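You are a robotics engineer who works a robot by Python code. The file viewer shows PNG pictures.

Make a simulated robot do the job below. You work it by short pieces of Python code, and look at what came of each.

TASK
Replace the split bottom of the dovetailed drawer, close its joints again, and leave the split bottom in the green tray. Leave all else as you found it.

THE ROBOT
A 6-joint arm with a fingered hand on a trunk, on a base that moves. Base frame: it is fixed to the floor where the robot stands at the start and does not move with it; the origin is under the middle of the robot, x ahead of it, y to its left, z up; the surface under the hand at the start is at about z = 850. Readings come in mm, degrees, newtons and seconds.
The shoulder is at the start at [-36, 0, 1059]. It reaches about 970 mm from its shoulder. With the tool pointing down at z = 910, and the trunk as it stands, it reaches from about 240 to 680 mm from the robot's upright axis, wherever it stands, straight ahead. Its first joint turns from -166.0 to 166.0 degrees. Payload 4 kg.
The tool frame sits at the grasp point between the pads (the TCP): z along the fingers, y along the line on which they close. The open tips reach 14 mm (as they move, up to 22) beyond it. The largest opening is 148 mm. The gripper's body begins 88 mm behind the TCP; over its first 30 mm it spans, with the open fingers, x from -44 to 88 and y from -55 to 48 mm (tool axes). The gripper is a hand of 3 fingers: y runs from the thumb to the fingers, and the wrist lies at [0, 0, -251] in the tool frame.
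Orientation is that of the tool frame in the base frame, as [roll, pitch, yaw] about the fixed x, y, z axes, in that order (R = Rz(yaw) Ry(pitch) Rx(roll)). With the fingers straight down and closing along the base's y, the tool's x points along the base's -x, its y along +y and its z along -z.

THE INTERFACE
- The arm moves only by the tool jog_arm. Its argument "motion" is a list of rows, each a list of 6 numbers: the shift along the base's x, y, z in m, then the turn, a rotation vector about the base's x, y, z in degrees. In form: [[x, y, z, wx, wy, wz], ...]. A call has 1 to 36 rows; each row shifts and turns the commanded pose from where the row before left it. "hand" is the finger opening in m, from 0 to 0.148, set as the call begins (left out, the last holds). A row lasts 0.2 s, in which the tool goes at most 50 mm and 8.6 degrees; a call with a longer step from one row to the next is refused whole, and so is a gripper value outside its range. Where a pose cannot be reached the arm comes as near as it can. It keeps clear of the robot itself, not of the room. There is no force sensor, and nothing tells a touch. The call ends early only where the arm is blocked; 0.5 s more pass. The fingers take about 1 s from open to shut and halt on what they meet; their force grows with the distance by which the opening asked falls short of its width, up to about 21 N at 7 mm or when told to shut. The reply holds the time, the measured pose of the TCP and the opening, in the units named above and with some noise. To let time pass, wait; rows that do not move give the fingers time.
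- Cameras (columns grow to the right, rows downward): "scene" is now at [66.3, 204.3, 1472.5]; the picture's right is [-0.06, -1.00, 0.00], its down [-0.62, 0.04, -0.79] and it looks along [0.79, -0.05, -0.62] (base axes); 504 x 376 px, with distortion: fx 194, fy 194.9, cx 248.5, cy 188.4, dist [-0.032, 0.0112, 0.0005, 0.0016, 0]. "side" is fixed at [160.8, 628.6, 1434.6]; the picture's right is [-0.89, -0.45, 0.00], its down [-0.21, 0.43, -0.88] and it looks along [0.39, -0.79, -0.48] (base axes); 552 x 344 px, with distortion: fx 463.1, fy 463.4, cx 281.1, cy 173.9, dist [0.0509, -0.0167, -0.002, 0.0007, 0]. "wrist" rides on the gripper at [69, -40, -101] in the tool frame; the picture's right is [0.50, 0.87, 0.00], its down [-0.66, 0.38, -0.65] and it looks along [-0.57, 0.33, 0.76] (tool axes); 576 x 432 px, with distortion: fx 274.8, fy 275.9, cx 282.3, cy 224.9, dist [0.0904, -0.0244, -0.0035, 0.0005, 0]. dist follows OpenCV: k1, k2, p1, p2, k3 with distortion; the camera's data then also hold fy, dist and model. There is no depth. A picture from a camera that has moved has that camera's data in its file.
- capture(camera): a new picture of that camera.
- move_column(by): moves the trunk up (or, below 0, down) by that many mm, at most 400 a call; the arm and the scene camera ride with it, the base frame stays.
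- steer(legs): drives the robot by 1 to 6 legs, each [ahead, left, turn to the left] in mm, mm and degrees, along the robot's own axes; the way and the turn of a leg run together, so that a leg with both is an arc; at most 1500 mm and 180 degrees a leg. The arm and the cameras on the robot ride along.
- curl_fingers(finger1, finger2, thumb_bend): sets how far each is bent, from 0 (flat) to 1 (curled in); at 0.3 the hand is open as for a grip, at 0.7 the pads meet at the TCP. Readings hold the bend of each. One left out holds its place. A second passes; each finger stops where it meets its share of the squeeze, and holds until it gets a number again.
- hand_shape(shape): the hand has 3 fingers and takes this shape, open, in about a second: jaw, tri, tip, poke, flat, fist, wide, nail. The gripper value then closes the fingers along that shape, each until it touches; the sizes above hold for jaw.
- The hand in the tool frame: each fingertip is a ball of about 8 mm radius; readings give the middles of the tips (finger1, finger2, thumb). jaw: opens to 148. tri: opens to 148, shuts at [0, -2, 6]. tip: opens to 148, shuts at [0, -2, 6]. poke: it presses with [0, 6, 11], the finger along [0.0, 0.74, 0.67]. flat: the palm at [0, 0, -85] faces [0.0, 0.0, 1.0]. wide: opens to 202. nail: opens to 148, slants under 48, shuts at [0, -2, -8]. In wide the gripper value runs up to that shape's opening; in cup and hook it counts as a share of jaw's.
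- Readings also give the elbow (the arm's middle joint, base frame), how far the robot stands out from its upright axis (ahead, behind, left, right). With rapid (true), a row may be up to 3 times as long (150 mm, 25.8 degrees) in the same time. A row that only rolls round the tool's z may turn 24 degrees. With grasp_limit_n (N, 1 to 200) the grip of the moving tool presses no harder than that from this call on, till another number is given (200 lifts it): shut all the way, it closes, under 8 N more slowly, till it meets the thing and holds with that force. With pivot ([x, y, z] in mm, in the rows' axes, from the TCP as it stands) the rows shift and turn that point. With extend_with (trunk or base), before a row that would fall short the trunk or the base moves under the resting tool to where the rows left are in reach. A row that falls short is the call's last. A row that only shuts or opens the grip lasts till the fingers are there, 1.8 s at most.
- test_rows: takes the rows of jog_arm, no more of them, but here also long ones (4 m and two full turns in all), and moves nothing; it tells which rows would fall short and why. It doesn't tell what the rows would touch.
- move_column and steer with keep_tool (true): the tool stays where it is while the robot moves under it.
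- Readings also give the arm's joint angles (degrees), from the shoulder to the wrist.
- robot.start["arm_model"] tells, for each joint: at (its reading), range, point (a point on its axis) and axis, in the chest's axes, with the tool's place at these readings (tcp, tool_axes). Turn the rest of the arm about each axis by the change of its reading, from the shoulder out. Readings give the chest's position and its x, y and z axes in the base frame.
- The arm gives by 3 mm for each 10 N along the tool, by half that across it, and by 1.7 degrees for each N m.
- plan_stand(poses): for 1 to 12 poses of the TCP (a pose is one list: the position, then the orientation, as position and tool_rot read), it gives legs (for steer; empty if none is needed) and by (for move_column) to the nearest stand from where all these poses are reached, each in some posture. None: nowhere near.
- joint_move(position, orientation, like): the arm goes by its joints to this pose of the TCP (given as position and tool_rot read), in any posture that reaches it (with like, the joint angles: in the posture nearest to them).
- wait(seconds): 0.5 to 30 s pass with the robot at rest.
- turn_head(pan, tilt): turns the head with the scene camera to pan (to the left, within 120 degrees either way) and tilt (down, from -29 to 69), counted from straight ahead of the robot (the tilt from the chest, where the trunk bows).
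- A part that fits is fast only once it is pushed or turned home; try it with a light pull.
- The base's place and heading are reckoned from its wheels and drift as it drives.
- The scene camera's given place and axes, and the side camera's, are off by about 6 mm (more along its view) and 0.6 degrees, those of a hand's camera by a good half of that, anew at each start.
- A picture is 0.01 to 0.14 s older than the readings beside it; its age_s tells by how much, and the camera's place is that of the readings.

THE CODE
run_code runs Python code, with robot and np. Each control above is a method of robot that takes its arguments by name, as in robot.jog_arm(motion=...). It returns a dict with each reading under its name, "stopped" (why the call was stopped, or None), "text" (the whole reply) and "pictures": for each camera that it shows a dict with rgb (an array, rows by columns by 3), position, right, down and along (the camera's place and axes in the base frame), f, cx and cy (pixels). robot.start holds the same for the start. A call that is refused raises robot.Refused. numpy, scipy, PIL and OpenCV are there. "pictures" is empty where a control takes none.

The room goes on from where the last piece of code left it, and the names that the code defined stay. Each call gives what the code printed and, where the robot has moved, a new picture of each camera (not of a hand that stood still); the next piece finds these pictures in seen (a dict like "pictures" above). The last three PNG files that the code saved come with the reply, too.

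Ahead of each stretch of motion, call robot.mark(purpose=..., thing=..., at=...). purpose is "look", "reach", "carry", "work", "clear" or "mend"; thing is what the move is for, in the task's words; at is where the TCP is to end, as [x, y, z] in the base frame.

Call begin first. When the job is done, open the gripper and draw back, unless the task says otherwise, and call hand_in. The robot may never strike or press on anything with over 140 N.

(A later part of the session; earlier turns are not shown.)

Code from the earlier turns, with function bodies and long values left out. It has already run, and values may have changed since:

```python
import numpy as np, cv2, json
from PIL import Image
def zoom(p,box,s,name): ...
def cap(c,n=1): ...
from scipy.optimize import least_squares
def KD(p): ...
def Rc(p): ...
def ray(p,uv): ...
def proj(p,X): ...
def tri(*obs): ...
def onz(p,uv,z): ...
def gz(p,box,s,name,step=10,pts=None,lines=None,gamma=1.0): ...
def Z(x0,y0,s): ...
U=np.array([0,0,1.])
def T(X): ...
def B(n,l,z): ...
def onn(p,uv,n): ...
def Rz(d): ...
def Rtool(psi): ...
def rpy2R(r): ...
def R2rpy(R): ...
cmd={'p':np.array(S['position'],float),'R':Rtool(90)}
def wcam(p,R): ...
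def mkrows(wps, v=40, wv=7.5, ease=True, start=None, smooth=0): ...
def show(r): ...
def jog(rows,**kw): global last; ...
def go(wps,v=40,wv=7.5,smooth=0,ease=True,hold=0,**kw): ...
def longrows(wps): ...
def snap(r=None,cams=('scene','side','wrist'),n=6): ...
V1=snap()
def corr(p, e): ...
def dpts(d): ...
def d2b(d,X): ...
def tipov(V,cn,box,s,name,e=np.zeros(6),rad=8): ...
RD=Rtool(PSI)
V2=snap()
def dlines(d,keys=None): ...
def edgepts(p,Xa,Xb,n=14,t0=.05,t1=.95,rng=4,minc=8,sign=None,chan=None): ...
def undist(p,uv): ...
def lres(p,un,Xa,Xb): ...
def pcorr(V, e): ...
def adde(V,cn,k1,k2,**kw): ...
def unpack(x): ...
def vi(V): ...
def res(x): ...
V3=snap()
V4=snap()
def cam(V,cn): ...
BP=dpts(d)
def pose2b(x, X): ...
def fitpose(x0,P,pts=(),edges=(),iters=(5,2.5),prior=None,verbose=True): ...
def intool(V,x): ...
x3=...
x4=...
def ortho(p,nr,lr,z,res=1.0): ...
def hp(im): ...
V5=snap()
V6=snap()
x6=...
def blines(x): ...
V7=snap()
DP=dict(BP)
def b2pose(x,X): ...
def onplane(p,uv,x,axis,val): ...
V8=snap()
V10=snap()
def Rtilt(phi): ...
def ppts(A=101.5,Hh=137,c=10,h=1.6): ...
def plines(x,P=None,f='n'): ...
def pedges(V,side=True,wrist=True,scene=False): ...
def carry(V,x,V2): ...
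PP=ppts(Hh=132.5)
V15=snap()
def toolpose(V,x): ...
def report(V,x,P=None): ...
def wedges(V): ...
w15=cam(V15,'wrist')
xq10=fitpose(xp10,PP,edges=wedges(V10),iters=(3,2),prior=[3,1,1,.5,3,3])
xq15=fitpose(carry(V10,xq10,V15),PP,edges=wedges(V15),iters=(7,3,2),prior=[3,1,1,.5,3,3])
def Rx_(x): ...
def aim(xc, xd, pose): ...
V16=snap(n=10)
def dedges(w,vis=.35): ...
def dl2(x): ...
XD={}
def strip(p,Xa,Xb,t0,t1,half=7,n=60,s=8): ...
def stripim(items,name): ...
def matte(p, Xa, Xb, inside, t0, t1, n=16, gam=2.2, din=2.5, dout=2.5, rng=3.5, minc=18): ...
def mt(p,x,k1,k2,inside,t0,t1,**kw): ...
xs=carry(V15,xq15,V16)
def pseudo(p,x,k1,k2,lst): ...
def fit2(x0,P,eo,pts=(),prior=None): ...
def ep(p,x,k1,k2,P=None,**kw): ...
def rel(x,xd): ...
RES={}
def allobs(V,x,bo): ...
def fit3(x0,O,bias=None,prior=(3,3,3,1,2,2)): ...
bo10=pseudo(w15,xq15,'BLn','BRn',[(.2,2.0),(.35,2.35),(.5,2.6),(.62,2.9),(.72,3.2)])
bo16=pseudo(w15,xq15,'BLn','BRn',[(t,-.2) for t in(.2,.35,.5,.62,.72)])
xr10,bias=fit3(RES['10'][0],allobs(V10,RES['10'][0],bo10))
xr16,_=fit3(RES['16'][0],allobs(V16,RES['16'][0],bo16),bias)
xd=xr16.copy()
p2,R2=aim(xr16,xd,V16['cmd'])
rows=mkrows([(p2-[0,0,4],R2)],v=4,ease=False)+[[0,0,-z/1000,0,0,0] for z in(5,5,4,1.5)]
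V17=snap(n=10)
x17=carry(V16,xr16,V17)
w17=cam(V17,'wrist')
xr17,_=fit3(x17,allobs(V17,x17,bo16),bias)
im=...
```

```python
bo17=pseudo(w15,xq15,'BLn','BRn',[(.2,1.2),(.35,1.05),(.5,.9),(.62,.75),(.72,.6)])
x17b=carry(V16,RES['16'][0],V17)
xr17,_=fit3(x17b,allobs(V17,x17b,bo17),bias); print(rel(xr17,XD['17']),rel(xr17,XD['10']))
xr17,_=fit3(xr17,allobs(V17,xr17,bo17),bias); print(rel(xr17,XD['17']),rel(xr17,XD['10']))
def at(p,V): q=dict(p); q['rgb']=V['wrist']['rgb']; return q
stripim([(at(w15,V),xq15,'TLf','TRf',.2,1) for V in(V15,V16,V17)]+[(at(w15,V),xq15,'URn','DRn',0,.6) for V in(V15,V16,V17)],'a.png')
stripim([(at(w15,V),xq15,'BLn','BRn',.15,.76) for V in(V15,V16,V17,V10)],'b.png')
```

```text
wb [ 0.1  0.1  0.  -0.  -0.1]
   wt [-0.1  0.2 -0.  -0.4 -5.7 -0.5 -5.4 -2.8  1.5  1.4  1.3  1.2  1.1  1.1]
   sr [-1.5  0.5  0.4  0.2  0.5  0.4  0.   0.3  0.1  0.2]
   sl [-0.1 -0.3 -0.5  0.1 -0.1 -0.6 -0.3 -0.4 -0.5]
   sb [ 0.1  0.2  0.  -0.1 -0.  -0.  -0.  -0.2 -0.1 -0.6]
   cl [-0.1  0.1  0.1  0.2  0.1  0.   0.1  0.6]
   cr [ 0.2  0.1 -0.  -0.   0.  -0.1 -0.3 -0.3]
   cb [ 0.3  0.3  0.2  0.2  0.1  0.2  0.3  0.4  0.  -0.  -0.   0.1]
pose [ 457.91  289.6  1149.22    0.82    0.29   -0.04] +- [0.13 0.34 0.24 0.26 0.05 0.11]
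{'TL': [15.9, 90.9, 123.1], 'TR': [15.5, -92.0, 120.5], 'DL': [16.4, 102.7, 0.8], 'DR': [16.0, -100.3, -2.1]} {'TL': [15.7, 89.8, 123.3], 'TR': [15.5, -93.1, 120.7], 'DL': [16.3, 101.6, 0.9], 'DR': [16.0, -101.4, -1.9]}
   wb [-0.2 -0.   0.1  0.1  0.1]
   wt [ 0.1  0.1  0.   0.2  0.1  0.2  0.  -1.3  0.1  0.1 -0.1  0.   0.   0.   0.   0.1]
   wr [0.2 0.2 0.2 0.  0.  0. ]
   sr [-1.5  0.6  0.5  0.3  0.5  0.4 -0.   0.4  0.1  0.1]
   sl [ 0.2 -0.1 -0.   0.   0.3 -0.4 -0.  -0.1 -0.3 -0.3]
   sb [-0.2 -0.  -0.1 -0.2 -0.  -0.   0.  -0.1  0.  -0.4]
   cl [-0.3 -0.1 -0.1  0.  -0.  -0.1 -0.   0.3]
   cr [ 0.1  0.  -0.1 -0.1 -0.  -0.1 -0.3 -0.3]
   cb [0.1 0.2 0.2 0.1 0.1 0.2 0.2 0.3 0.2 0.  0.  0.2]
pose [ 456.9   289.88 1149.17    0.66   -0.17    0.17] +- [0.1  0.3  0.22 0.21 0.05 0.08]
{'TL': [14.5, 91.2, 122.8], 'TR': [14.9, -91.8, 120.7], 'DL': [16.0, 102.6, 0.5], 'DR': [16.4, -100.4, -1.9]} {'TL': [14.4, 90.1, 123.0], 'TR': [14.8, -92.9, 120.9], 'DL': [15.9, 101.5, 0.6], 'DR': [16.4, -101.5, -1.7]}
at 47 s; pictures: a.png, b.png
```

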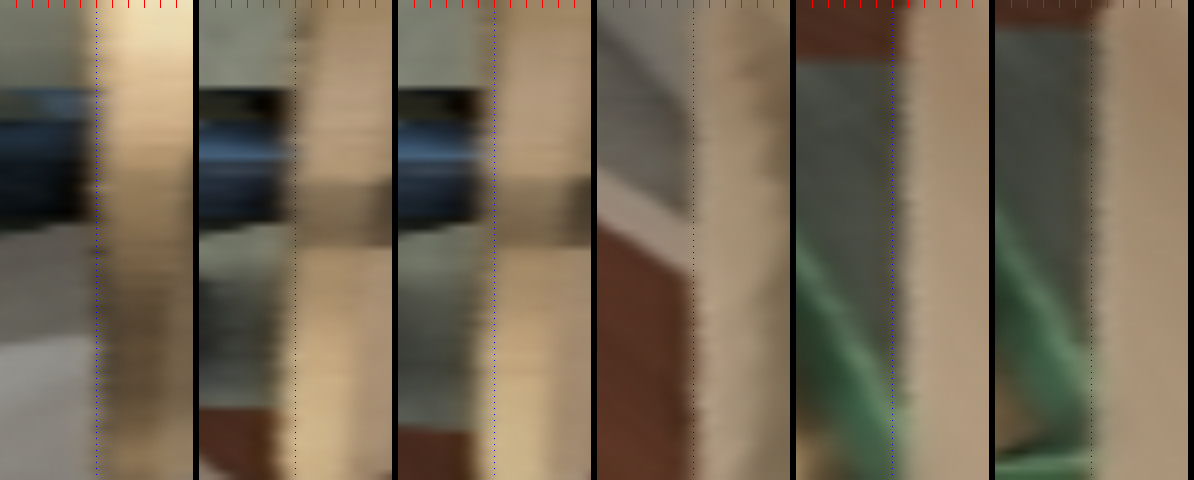

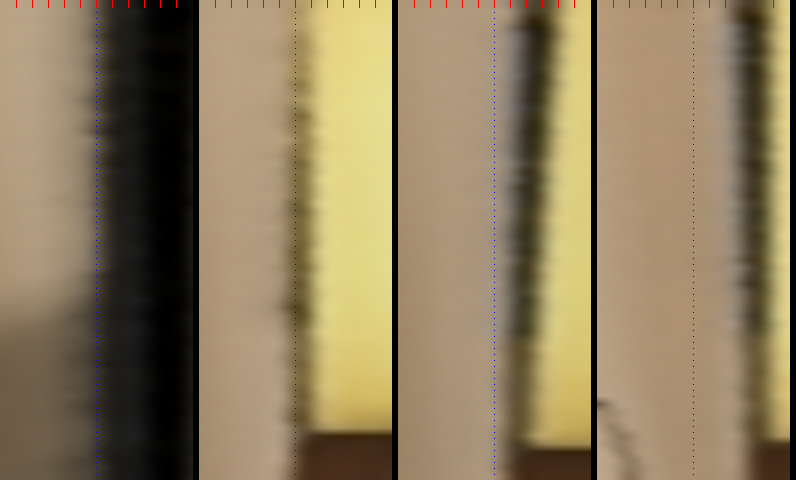

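```python
robot.mark(purpose='work',thing='new bottom (slide it into the grooves)',at=B(459.5,288,1007).tolist())
rows=[list(np.r_[B(-.8,-.4,-1.5)/1000,0,0,0])]+[[0,0,-z/1000,0,0,0] for z in(2,2,2.5,3,3,3,3)]
r=jog(rows)
V18=snap(n=8)
stripim([(at(w15,V),xq15,'TLf','TRf',.2,1) for V in(V17,V18)]+[(at(w15,V),xq15,'URn','DRn',0,.6) for V in(V17,V18)]+[(at(w15,V),xq15,'BLn','BRn',.15,.76) for V in(V17,V18)],'b.png')
x18=carry(V17,xr17,V18)
gz(cam(V18,'side'),(135,120,300,275),6.5,'a.png',step=0)
gz(cam(V18,'scene'),(222,165,314,260),10,'c.png',step=0)
```

```text
t 49.2 stopped None | pos [ 528.9  120.1 1111.8] nlz [ 459.   289.  1111.8] cmd [ 459.8  286.7 1113. ] | rot err(nlz) [-0.2 -0.1  0.1] | grip 5.8
  tips [[6.6, 3.9, 4.0], [-3.6, 3.7, 3.8], [-0.5, -10.8, 5.8]] bend [0.71, 0.71, 0.68] joints [-12.7, 22.5, 0.0, 62.5, -0.9, 85.7, 33.5] base [-2.3, -1.6, 0.1] chest [-65.3, -0.4, 1063.7]
at 49 s; pictures: scene, wrist, side, b.png, a.png, c.png
```

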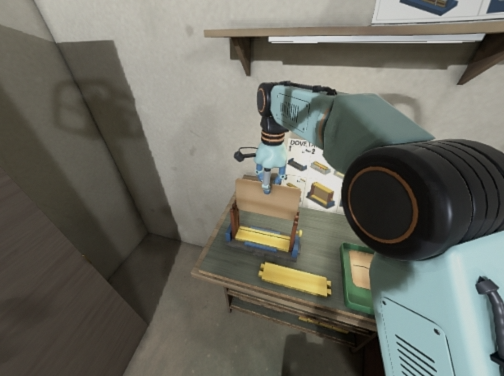

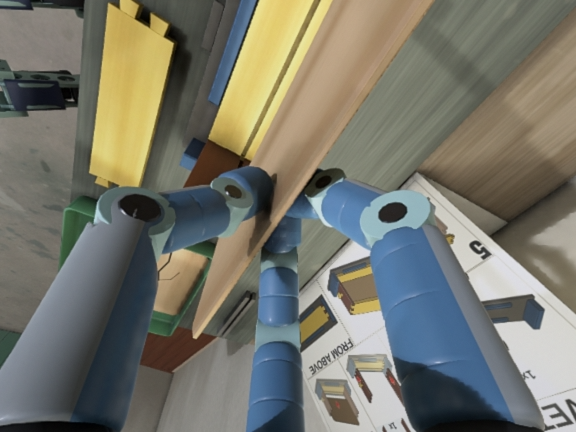

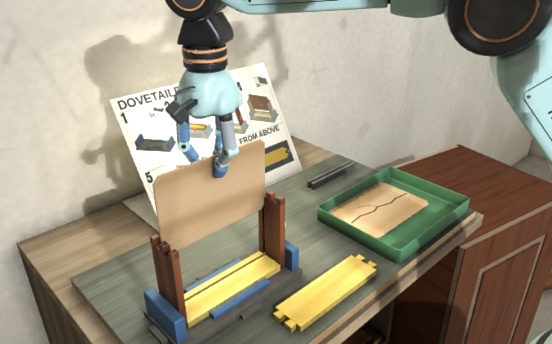

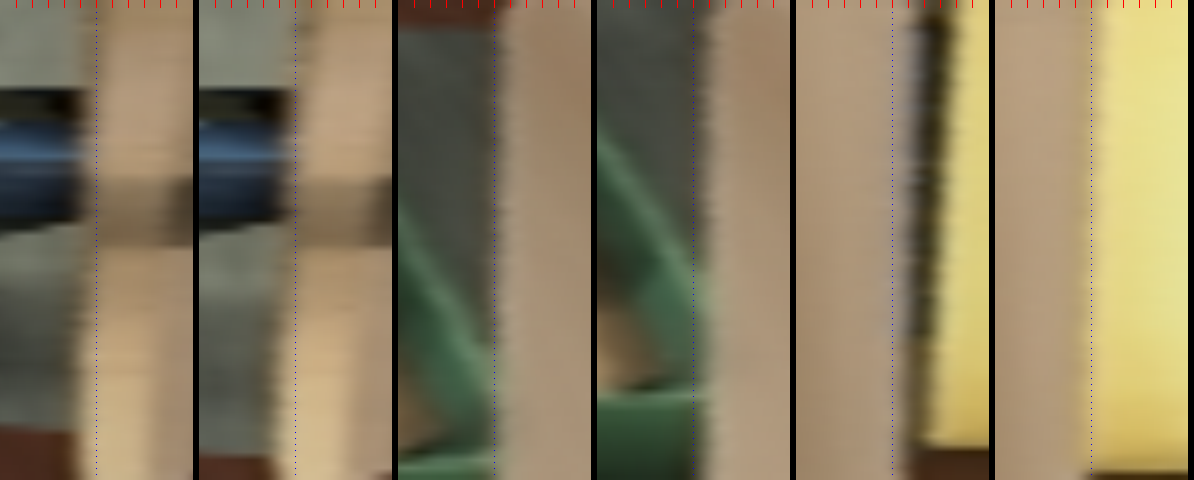

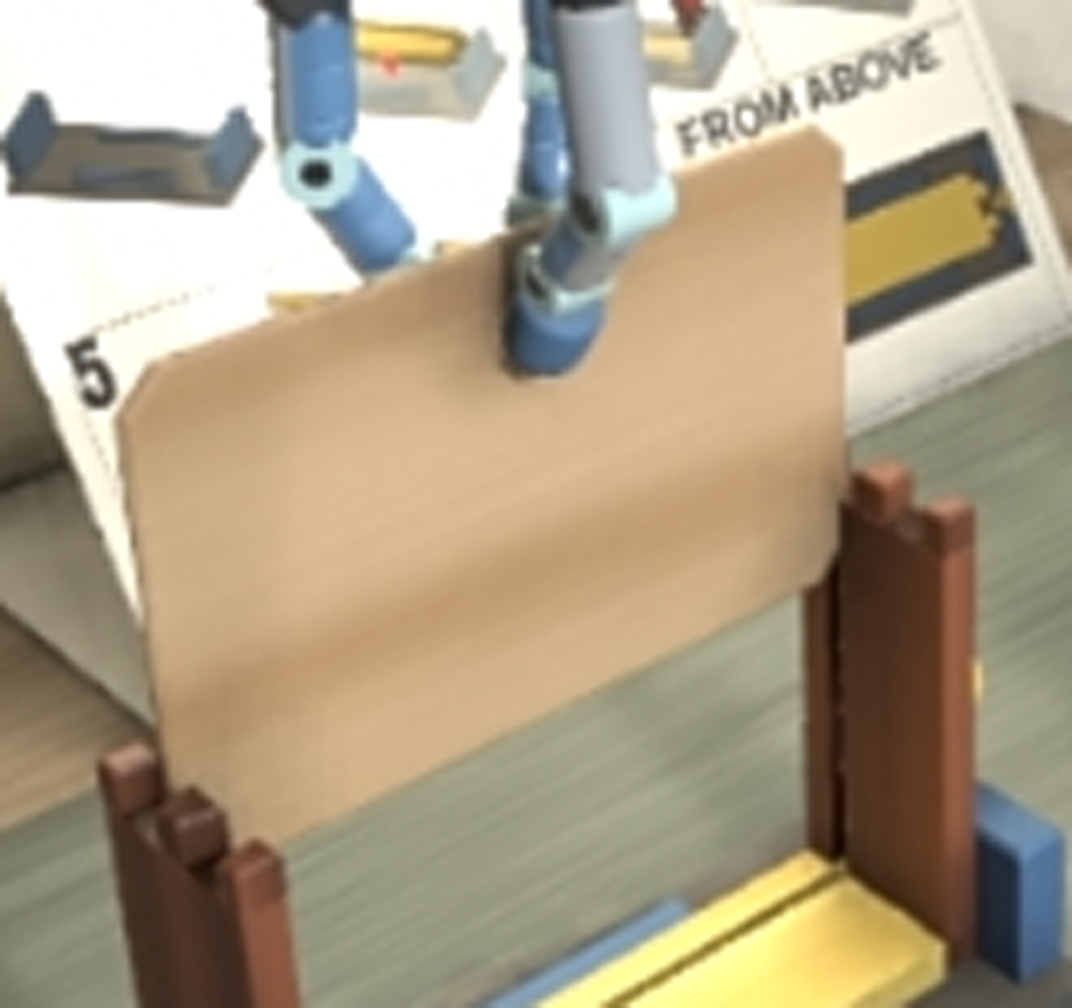

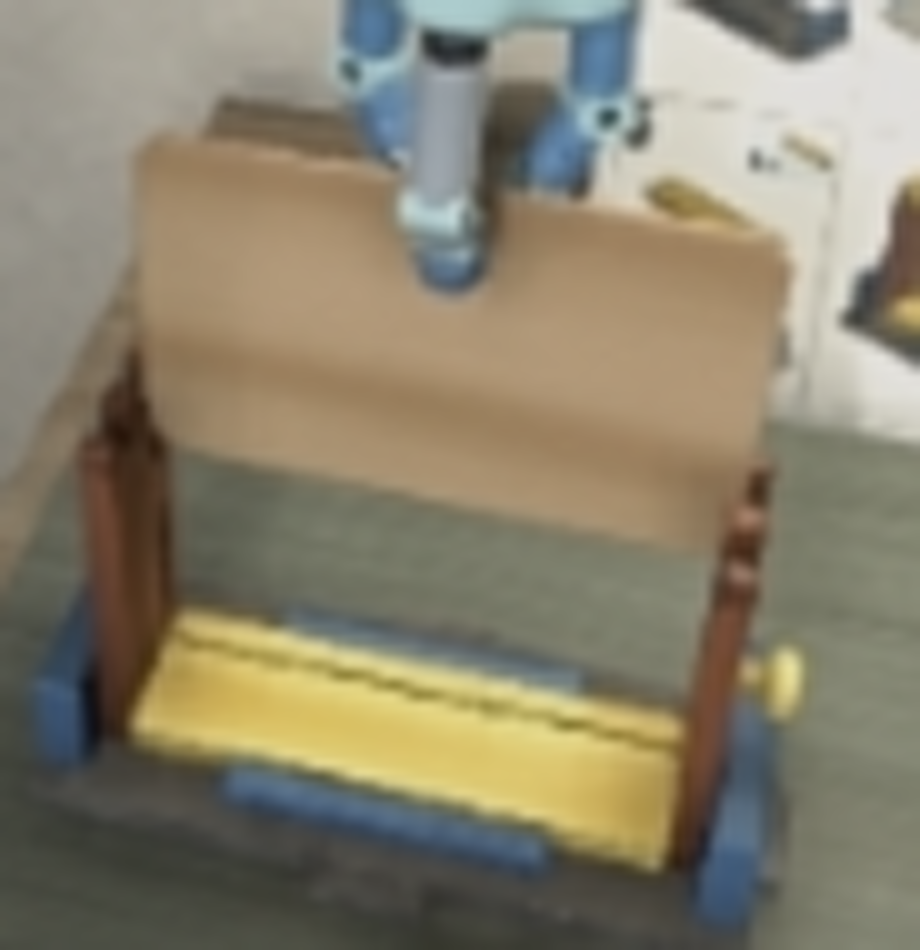

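```python
rows=mkrows([(B(460.2,287.3,1020),cmd['R'])],v=11)+[[0,0,-z/1000,0,0,0] for z in(4,3,3,2.5,2,2)]
r=jog(rows)
V19=snap(n=8)
stripim([(at(w15,V),xq15,'TLf','TRf',.2,1) for V in(V18,V19)]+[(at(w15,V),xq15,'URn','DRn',0,.6) for V in(V18,V19)],'b.png')
im=np.hstack([cv2.resize(V['side']['rgb'][175:335,140:300],None,fx=4.4,fy=4.4,interpolation=cv2.INTER_CUBIC) for V in(V8,V19)]); Image.fromarray(im).save('a.png')
im=np.hstack([cv2.resize(V['wrist']['rgb'][280:370,140:240],None,fx=6.5,fy=6.5,interpolation=cv2.INTER_CUBIC) for V in(V8,V19)]); Image.fromarray(im).save('c.png')
```

```text
t 52.8 stopped None | pos [ 530.5  118.5 1005.6] nlz [ 461.   288.  1005.6] cmd [ 460.2  287.3 1003.5] | rot err(nlz) [-0.2 -0.2  0.1] | grip 5.8
  tips [[6.6, 3.9, 4.0], [-3.6, 3.7, 3.8], [-0.5, -10.8, 5.8]] bend [0.71, 0.71, 0.68] joints [-12.2, 25.0, 0.0, 76.1, -0.8, 69.6, 33.2] base [-2.3, -1.6, 0.1] chest [-65.5, -0.3, 1063.7]
at 53 s; pictures: scene, wrist, side, b.png, a.png, c.png
```

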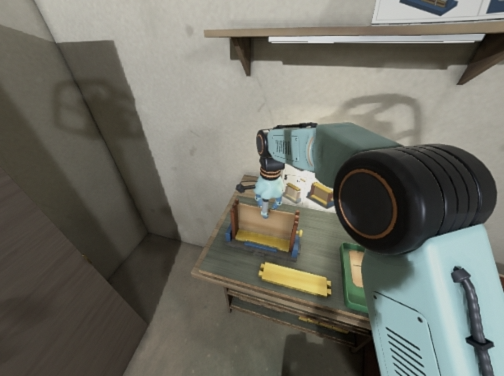

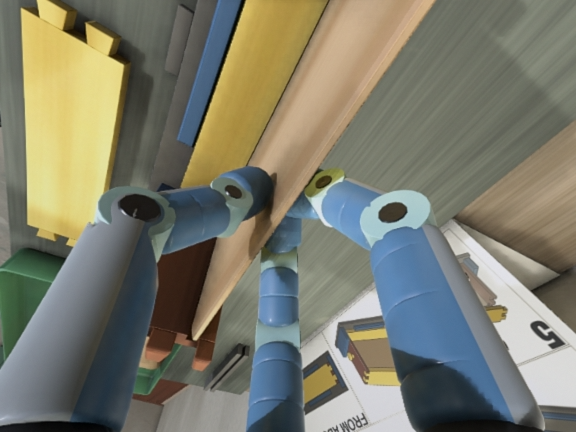

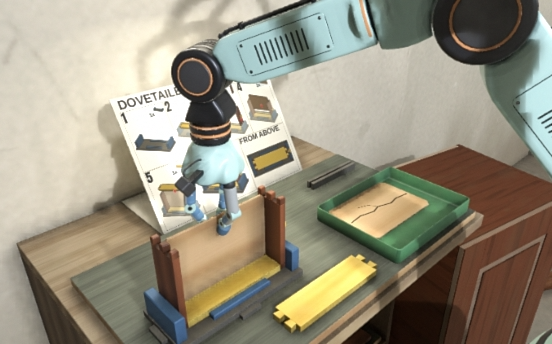

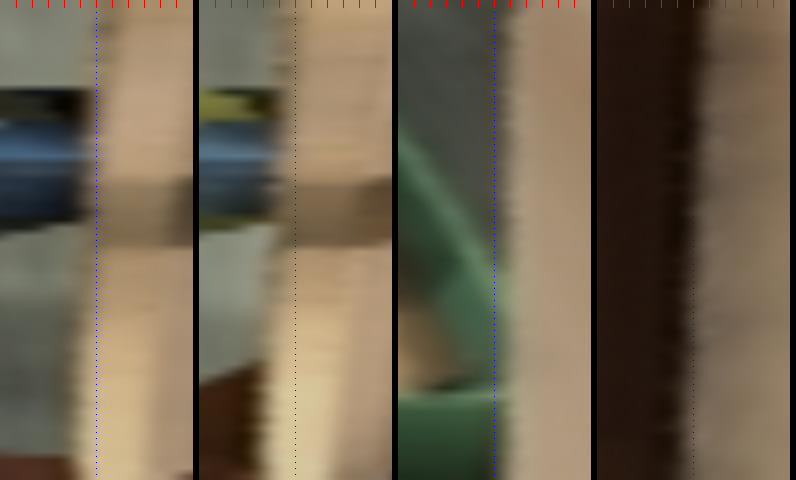

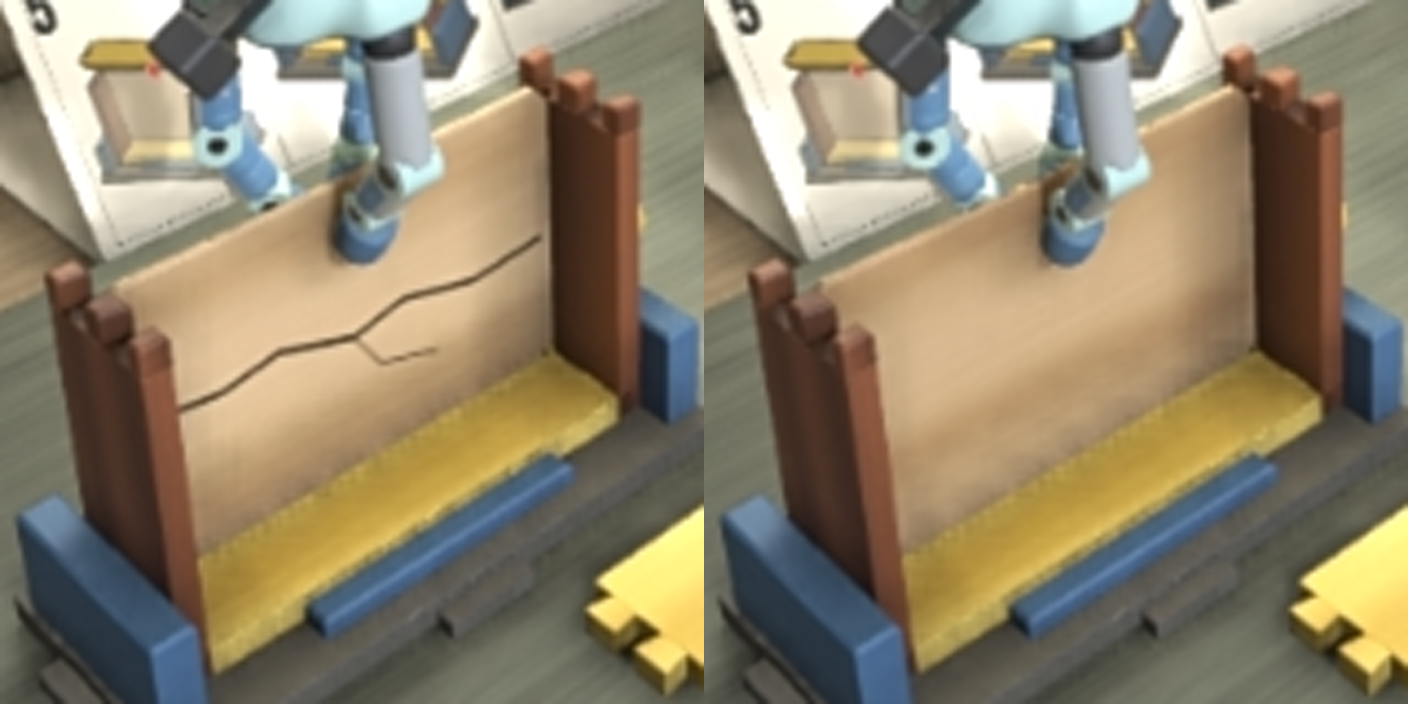

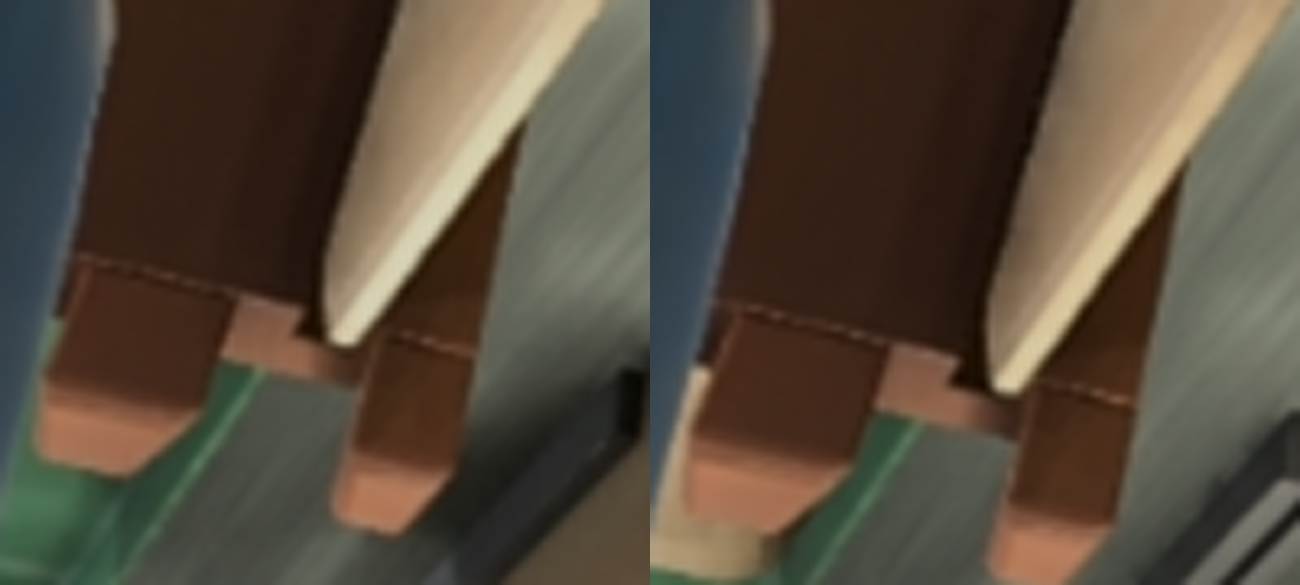

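```python
def tipcrop(V,k,cn='side',half=17,s=9):
    p=cam(V,cn); C=V['tcp']+V['R']@V['tips'][k]; u,v=proj(p,C)[0]
    lines=[]; vv=C-p['position']; vv/=np.linalg.norm(vv); u1=np.cross(vv,U);u1/=np.linalg.norm(u1);u2=np.cross(vv,u1)
    Q=[C+8*(np.cos(x)*u1+np.sin(x)*u2) for x in np.linspace(0,2*np.pi,17)]; lines=[(Q[i],Q[i+1]) for i in range(16)]+[(C,C-14*U)]
    gz(p,(int(u)-half,int(v)-half-8,int(u)+half,int(v)+half),s,'/tmp/t.png',step=0,lines=lines); return np.array(Image.open('/tmp/t.png'))
rows_=[np.hstack([tipcrop(V,k) for V in(V1,V2,V7,V6)]) for k in(0,2)]+[np.hstack([tipcrop(V3,0),tipcrop(V3,2),tipcrop(V5,2),tipcrop(V5,0)])]
Image.fromarray(np.vstack(rows_)).save('a.png')
import os; os.remove('/tmp/t.png')
for V in (V3,V4,V5,V6):
    s=cam(V,'side')
x5=carry(V4,x4,V5); s5=cam(V5,'side'); w5=cam(V5,'wrist')
for nm,V,x in(('3',V3,x3),('5',V5,x5),('6',V6,x6)):
    s=cam(V,'side'); print(nm); y=fitpose(x,BP,edges=[(s,'SNL','SNR',dict(n=10,t1=.35)),(s,'SFL','SFR',dict(n=10,t1=.3)),(s,'SNlL','SNlR',dict(n=10,t1=.35))] if nm!='3' else [(s,'SNL','SNR',dict(n=10,t1=.35)),(s,'SNlL','SNlR',dict(n=10,t1=.35))],iters=(2,2),prior=[.05,.05,9,.05,.05,.05]); print(x.round(1))
```

```text
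3

   SNL SNR [0.3, 0.4, -0.6, -0.6, -0.6]
   SNlL SNlR [-0.0, -0.1, -0.2, -0.1, -0.1, 0.1, 0.1, 0.2, 0.6, 0.3]
pose [ 439.38  289.62 1029.71   -0.     -0.46   -0.01] +- [0.05 0.05 0.36 0.05 0.05 0.05]
[ 439.4  289.6 1029.2   -0.    -0.5   -0. ]
5

   SNL SNR [0.0, 0.1, 0.0, 0.0, 0.0, 0.0, 0.1, 0.2, -0.0, 0.2]
   SFL SFR [-0.2, -0.1, -0.1, -0.1, -0.1, -0.1, -0.1, -0.0, 0.1, 0.3]
   SNlL SNlR [-0.1, 0.0, -0.0, 0.0, -0.0, 0.0, -0.1, 0.0, 0.0, 0.0]
pose [319.85 164.96 888.47   0.19  -2.95   0.09] +- [0.05 0.05 0.29 0.05 0.05 0.05]
[319.9 165.  885.7   0.2  -2.9   0.1]
6

   SNL SNR [0.1, 0.2, 0.2, 0.1, 0.1, 0.2, 0.3, 0.3, 0.3, 0.2]
   SFL SFR [-0.2, -0.1, -0.2, -0.1, -0.1, -0.1, -0.1, -0.1, -0.2, -0.1]
   SNlL SNlR [-0.0, -0.0, 0.0, -0.0, 0.0, -0.0, -0.0, -0.1, -0.0, -0.1]
pose [321.37 163.22 881.37  -0.    -0.    -0.07] +- [0.05 0.05 0.31 0.05 0.05 0.05]
[321.4 163.2 878.5  -0.    0.   -0.1]
at 53 s; pictures: a.png
```

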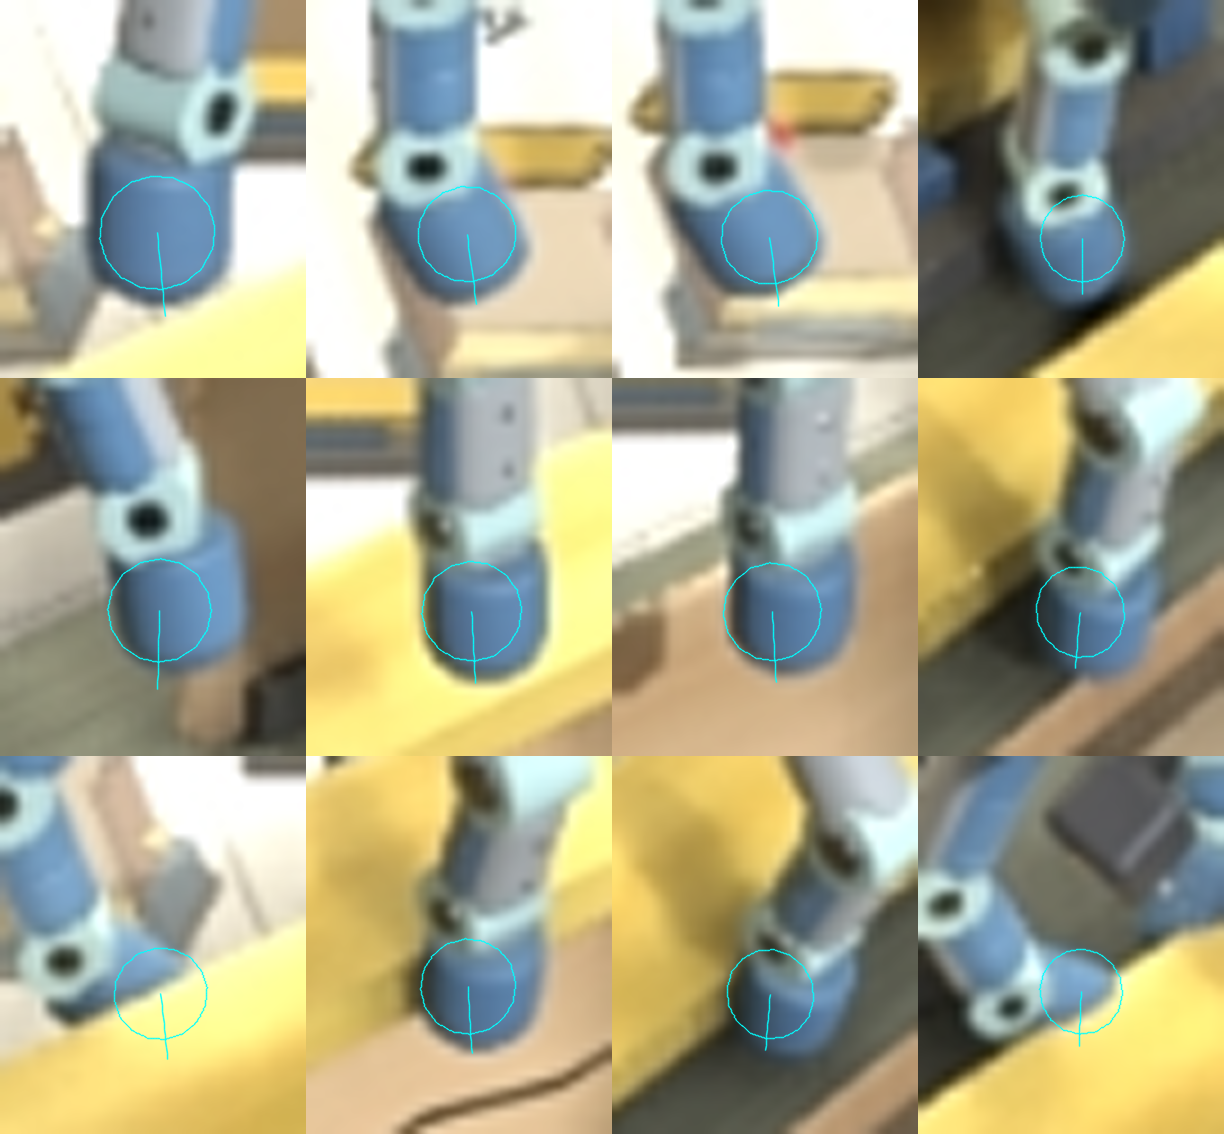

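```python
robot.mark(purpose='clear',thing='new bottom',at=B(460,287,1062).tolist())
r=jog([[0,0,.002,0,0,0],[0,0,.001,0,0,0],[0,0,.001,0,0,0]],hand=0.108)
robot.mark(purpose='reach',thing='top side of the dovetailed drawer',at=B(334,163,885).tolist())
rows=mkrows([(B(459,287,1066),RD),(B(350,195,1064),RD),(B(333.3,163,1000),RD),(B(333.3,163,900),RD)],v=30,smooth=18)+[[0,0,-z/1000,0,0,0] for z in(7,5,2.5)]
r=jog(rows)
V20=snap(n=6)
w20=cam(V20,'wrist')
def bedges(w): return [(w,'SNL','SNR',dict(n=24,s=.4)),(w,'SFL','SFR',dict(n=24,s=.4)),(w,'SNR','-r1R',dict(n=4,t0=.2,t1=.8,s=.4)),(w,'+r1R','SFR',dict(n=4,t0=.2,t1=.8,s=.4)),(w,'-r2R','+r2R',dict(n=4,t0=.25,t1=.75,s=.4)),(w,'-o1R','-o2R',dict(n=4,t0=.25,t1=.75,s=.4)),(w,'+o2R','+o1R',dict(n=4,t0=.25,t1=.75,s=.4))]
x20=fitpose(x6,BP,edges=bedges(w20),iters=(8,3,2),prior=[9,9,9,.05,.05,3]); print(intool(V20,x20))
gz(cam(V20,'side'),(135,175,400,344),4.4,'a.png',step=0)
```

```text
t 53.8 stopped None | pos [ 530.3  120.3 1009.1] nlz [ 460.2  289.6 1009.1] cmd [ 460.2  287.3 1007.5] | rot err(nlz) [-0.2 -0.2  0.1] | grip 65.7
  tips [[34.8, 21.4, 7.3], [-36.1, 21.0, 6.9], [-0.3, -43.7, 6.8]] bend [0.52, 0.52, 0.52] joints [-12.2, 24.9, 0.0, 75.8, -0.9, 70.0, 33.2] base [-2.3, -1.6, 0.1] chest [-65.3, -0.4, 1063.7]
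t 57.7 stopped None | pos [369.8  45.  886.5] nlz [333.9 165.3 886.5] cmd [333.3 163.  885.5] | rot err(nlz) [-0.2  0.  -0.3] | grip 107.9
  tips [[53.4, 30.0, 5.4], [-52.6, 31.0, 5.7], [-0.3, -61.4, 6.8]] bend [0.41, 0.41, 0.41] joints [-6.7, 11.6, 0.0, 122.1, -2.1, 36.4, 28.6] base [-2.3, -1.6, 0.1] chest [-65.4, -0.4, 1063.7]

   SNL SNR [-0.0, -0.0, 0.1, -0.1, -0.1, -0.0, -0.0, 0.1, -0.5, 0.0, 0.1, 0.0, 0.1, 0.1, 0.1, -0.0, 0.1, -0.1, -0.2]
   SFL SFR [0.1, 0.1, -0.1, -0.1, 0.0, 0.1, 0.0, 0.1, -0.0, 0.0, -0.1, 0.0, 0.0, 0.1, 0.0, -0.1, -0.1, -0.1, 0.0, 0.1, 0.0, 0.0, 0.0]
   SNR -r1R [-0.0, -0.1, -0.2, -0.1]
   +r1R SFR [-0.2, -0.3, -0.2, -0.2]
   -r2R +r2R [-0.1, -0.2, -0.1, -0.1]
   -o1R -o2R [0.3, 0.4, 0.3, 0.3]
   +o2R +o1R [0.3, 0.4, 0.2, 0.3]
pose [322.42 163.61 880.12  -0.02   0.01  -0.08] +- [0.03 0.28 0.1  0.05 0.05 0.04]
[ -1.85 -11.4    6.38]
at 58 s; pictures: scene, wrist, side, a.png
```

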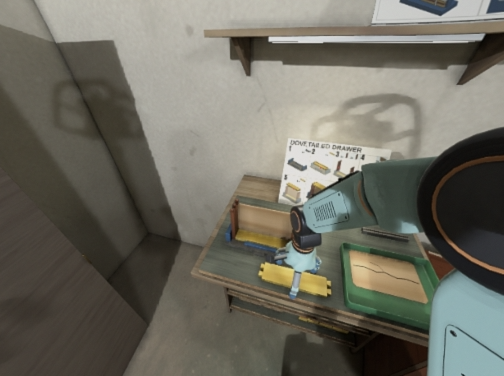

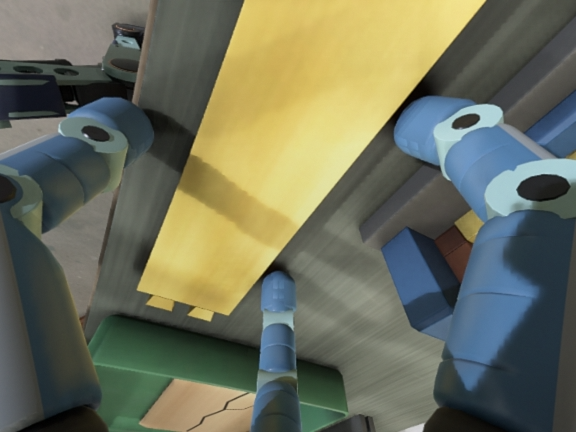

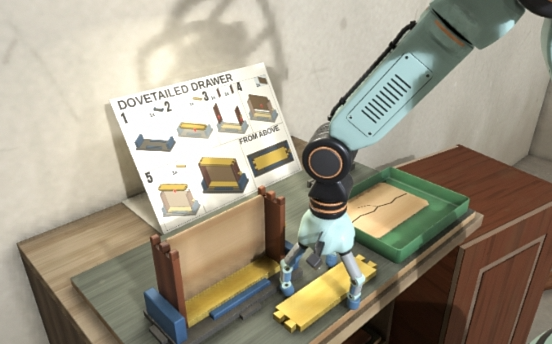

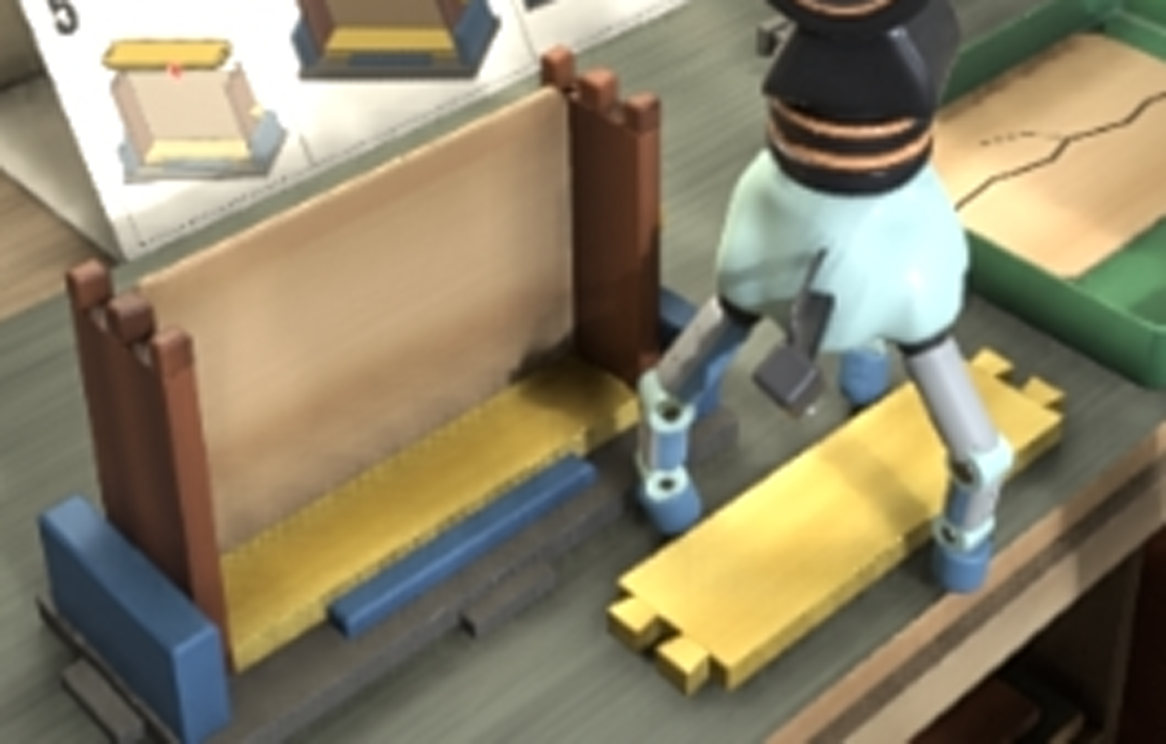

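```python
r=jog([[0,0,-.002,0,0,0],[0.]*6,[0.]*6,[0.]*6,[0.]*6,[0.]*6],hand=0.0,grasp_limit_n=10)
V21=snap(n=6)
w21=cam(V21,'wrist')
x21=fitpose(x20,BP,edges=bedges(w21),iters=(8,3,2),prior=[9,9,9,1,3,3]); print(intool(V21,x21))
gz(w21,(100,90,440,350),3.4,'a.png',step=0)
gz(V21['side'],(260,240,390,340),8,'b.png',step=0)
```

```text
t 59.3 stopped None | pos [369.8  45.  884.3] nlz [333.9 165.3 884.3] cmd [333.3 163.  883.5] | rot err(nlz) [-0.1 -0.2 -0.2] | grip 89.5
  tips [[42.3, 23.9, 5.9], [-43.2, 24.7, 5.6], [-0.4, -58.7, 5.9]] bend [0.48, 0.48, 0.43] joints [-6.8, 11.6, 0.0, 122.4, -2.2, 35.9, 28.8] base [-2.3, -1.6, 0.1] chest [-65.4, -0.3, 1063.7]

   SFL SFR [-0.3, 0.2, 0.3, -0.3, -0.0, 1.2, 0.5, -0.0, -0.9, -1.4, 0.0]
   SNR -r1R [-0.0, -0.0, -0.2, -0.3]
   -r2R +r2R [-0.2, 0.8, 0.5, 0.4]
   -o1R -o2R [0.5, 0.2]
   +o2R +o1R [-0.2, -0.4]
pose [325.32 165.83 879.08  -0.13  -1.17   1.01] +- [2.53 6.68 4.4  0.9  0.9  0.52]
[ 0.42 -8.56  5.19]
at 60 s; pictures: scene, wrist, side, a.png, b.png
```

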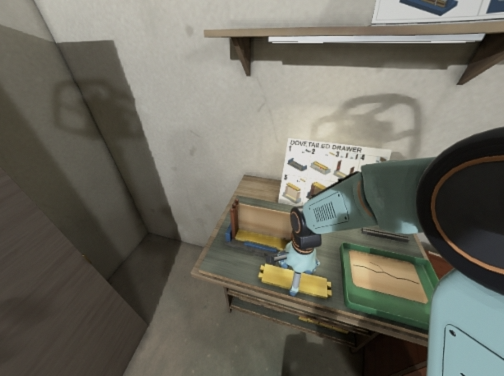

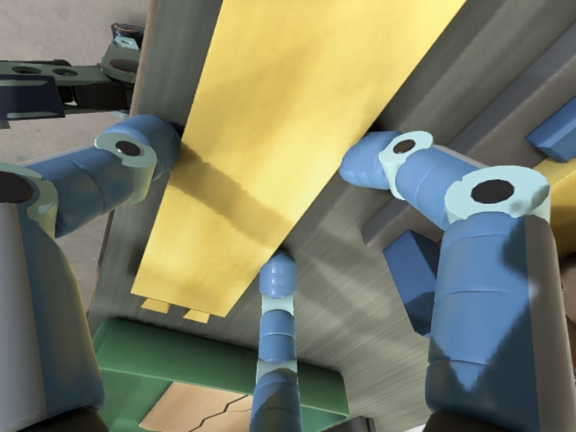

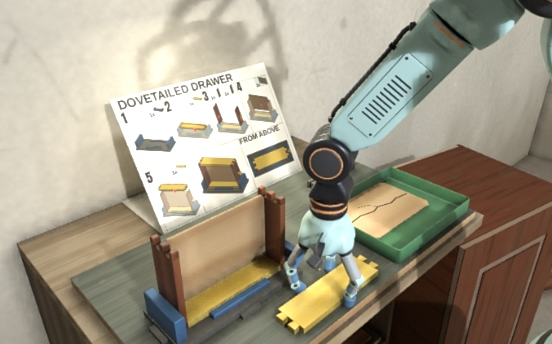

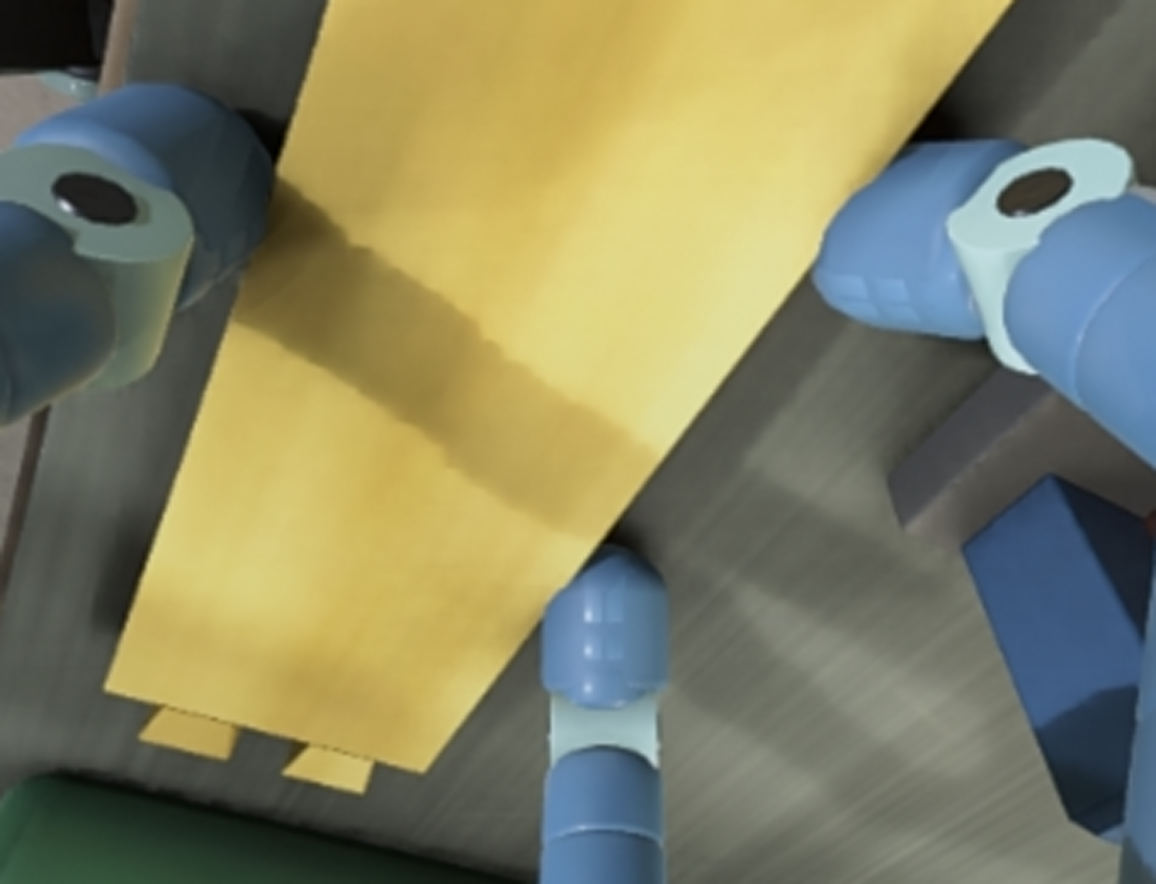

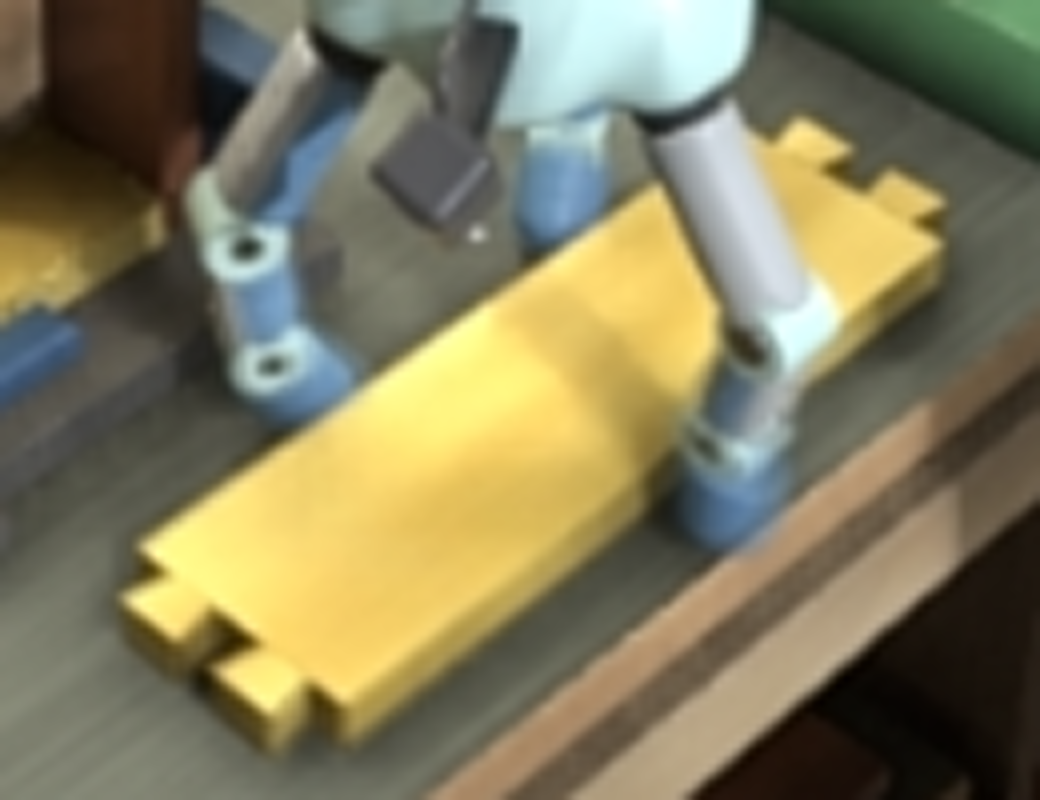

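```python
r=robot.wait(seconds=0.5); last=r; show(r)
V21=snap(n=6); w21=cam(V21,'wrist')
gz(w21,(100,90,440,350),3.4,'a.png',step=0)
z21=Z(100,90,3.4)
x21=fitpose(x20,BP,pts=[(w21,k,z21(*uv),1.5) for k,uv in {'SNR':(104,689),'SFR':(426,773)}.items()]+[],edges=[],iters=(1,),prior=[9,9,.5,.1,.1,5],verbose=False)
def initfit(w,x,lines,pts,prior):
    return fit2(x,BP,[(w,k1,k2,np.array(q,float),1.) for k1,k2,q in lines],pts=[(w,k,uv,1.) for k,uv in pts],prior=prior)
x21=initfit(w21,x21,[('SNL','SNR',[z21(328,0),z21(104,689)]),('SFL','SFR',[z21(1012,0),z21(426,773)])],[('SNR',z21(104,689)),('SFR',z21(426,773))],[9,9,2,.5,.5,5])
x21=fitpose(x21,BP,edges=bedges(w21),iters=(6,3,2),prior=[9,9,9,1,3,3]); print(intool(V21,x21))
```

```text
t 60.8 stopped None | pos [369.1  44.7 884.1] nlz [333.3 164.8 884.1] cmd [333.3 163.  883.5] | rot err(nlz) [-0.1  0.  -0.2] | grip 68.8
  tips [[25.5, 18.3, 4.1], [-28.6, 18.2, 3.7], [0.6, -48.9, 5.0]] bend [0.58, 0.56, 0.47] joints [-6.7, 11.8, 0.0, 122.3, -2.1, 36.0, 28.6] base [-2.3, -1.6, 0.1] chest [-65.4, -0.4, 1063.7]
   SNL SNR [-0.2, -0.0]
   SFL SFR [0.2, 0.0]
pose [316.75 164.69 877.67  -0.09   0.02   1.08] +- [0.22 1.53 0.67 0.38 0.44 0.17]

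   SNL SNR [0.1, -0.0, 0.1, 0.0, -0.1, 0.3, -0.2, -0.0, -0.1, -0.1, -0.0, 0.1, 0.0, -0.0, -0.1, -0.1, -0.1]
   SFL SFR [-0.0, 0.0, -0.1, -0.0, -0.0, -0.2, 0.9, 0.3, -0.1, -0.0, -0.0, -0.1, -0.1, 0.1, 0.1, 0.0, 0.0, 0.1, 0.1, 0.1]
   SNR -r1R [-0.2, -0.1, -0.1, -0.2]
   +r1R SFR [-0.1, -0.1, -0.1, -0.2]
   -r2R +r2R [-0.2, -0.1, -0.2, -0.2]
   -o1R -o2R [0.3, 0.3, 0.3, 0.3]
   +o2R +o1R [0.3, 0.3, 0.3, 0.3]
pose [316.48 163.28 877.78  -0.06  -0.02   0.62] +- [0.04 0.47 0.13 0.12 0.26 0.04]
[ -1.74 -16.79   6.32]
at 61 s; pictures: scene, wrist, side, a.png
```

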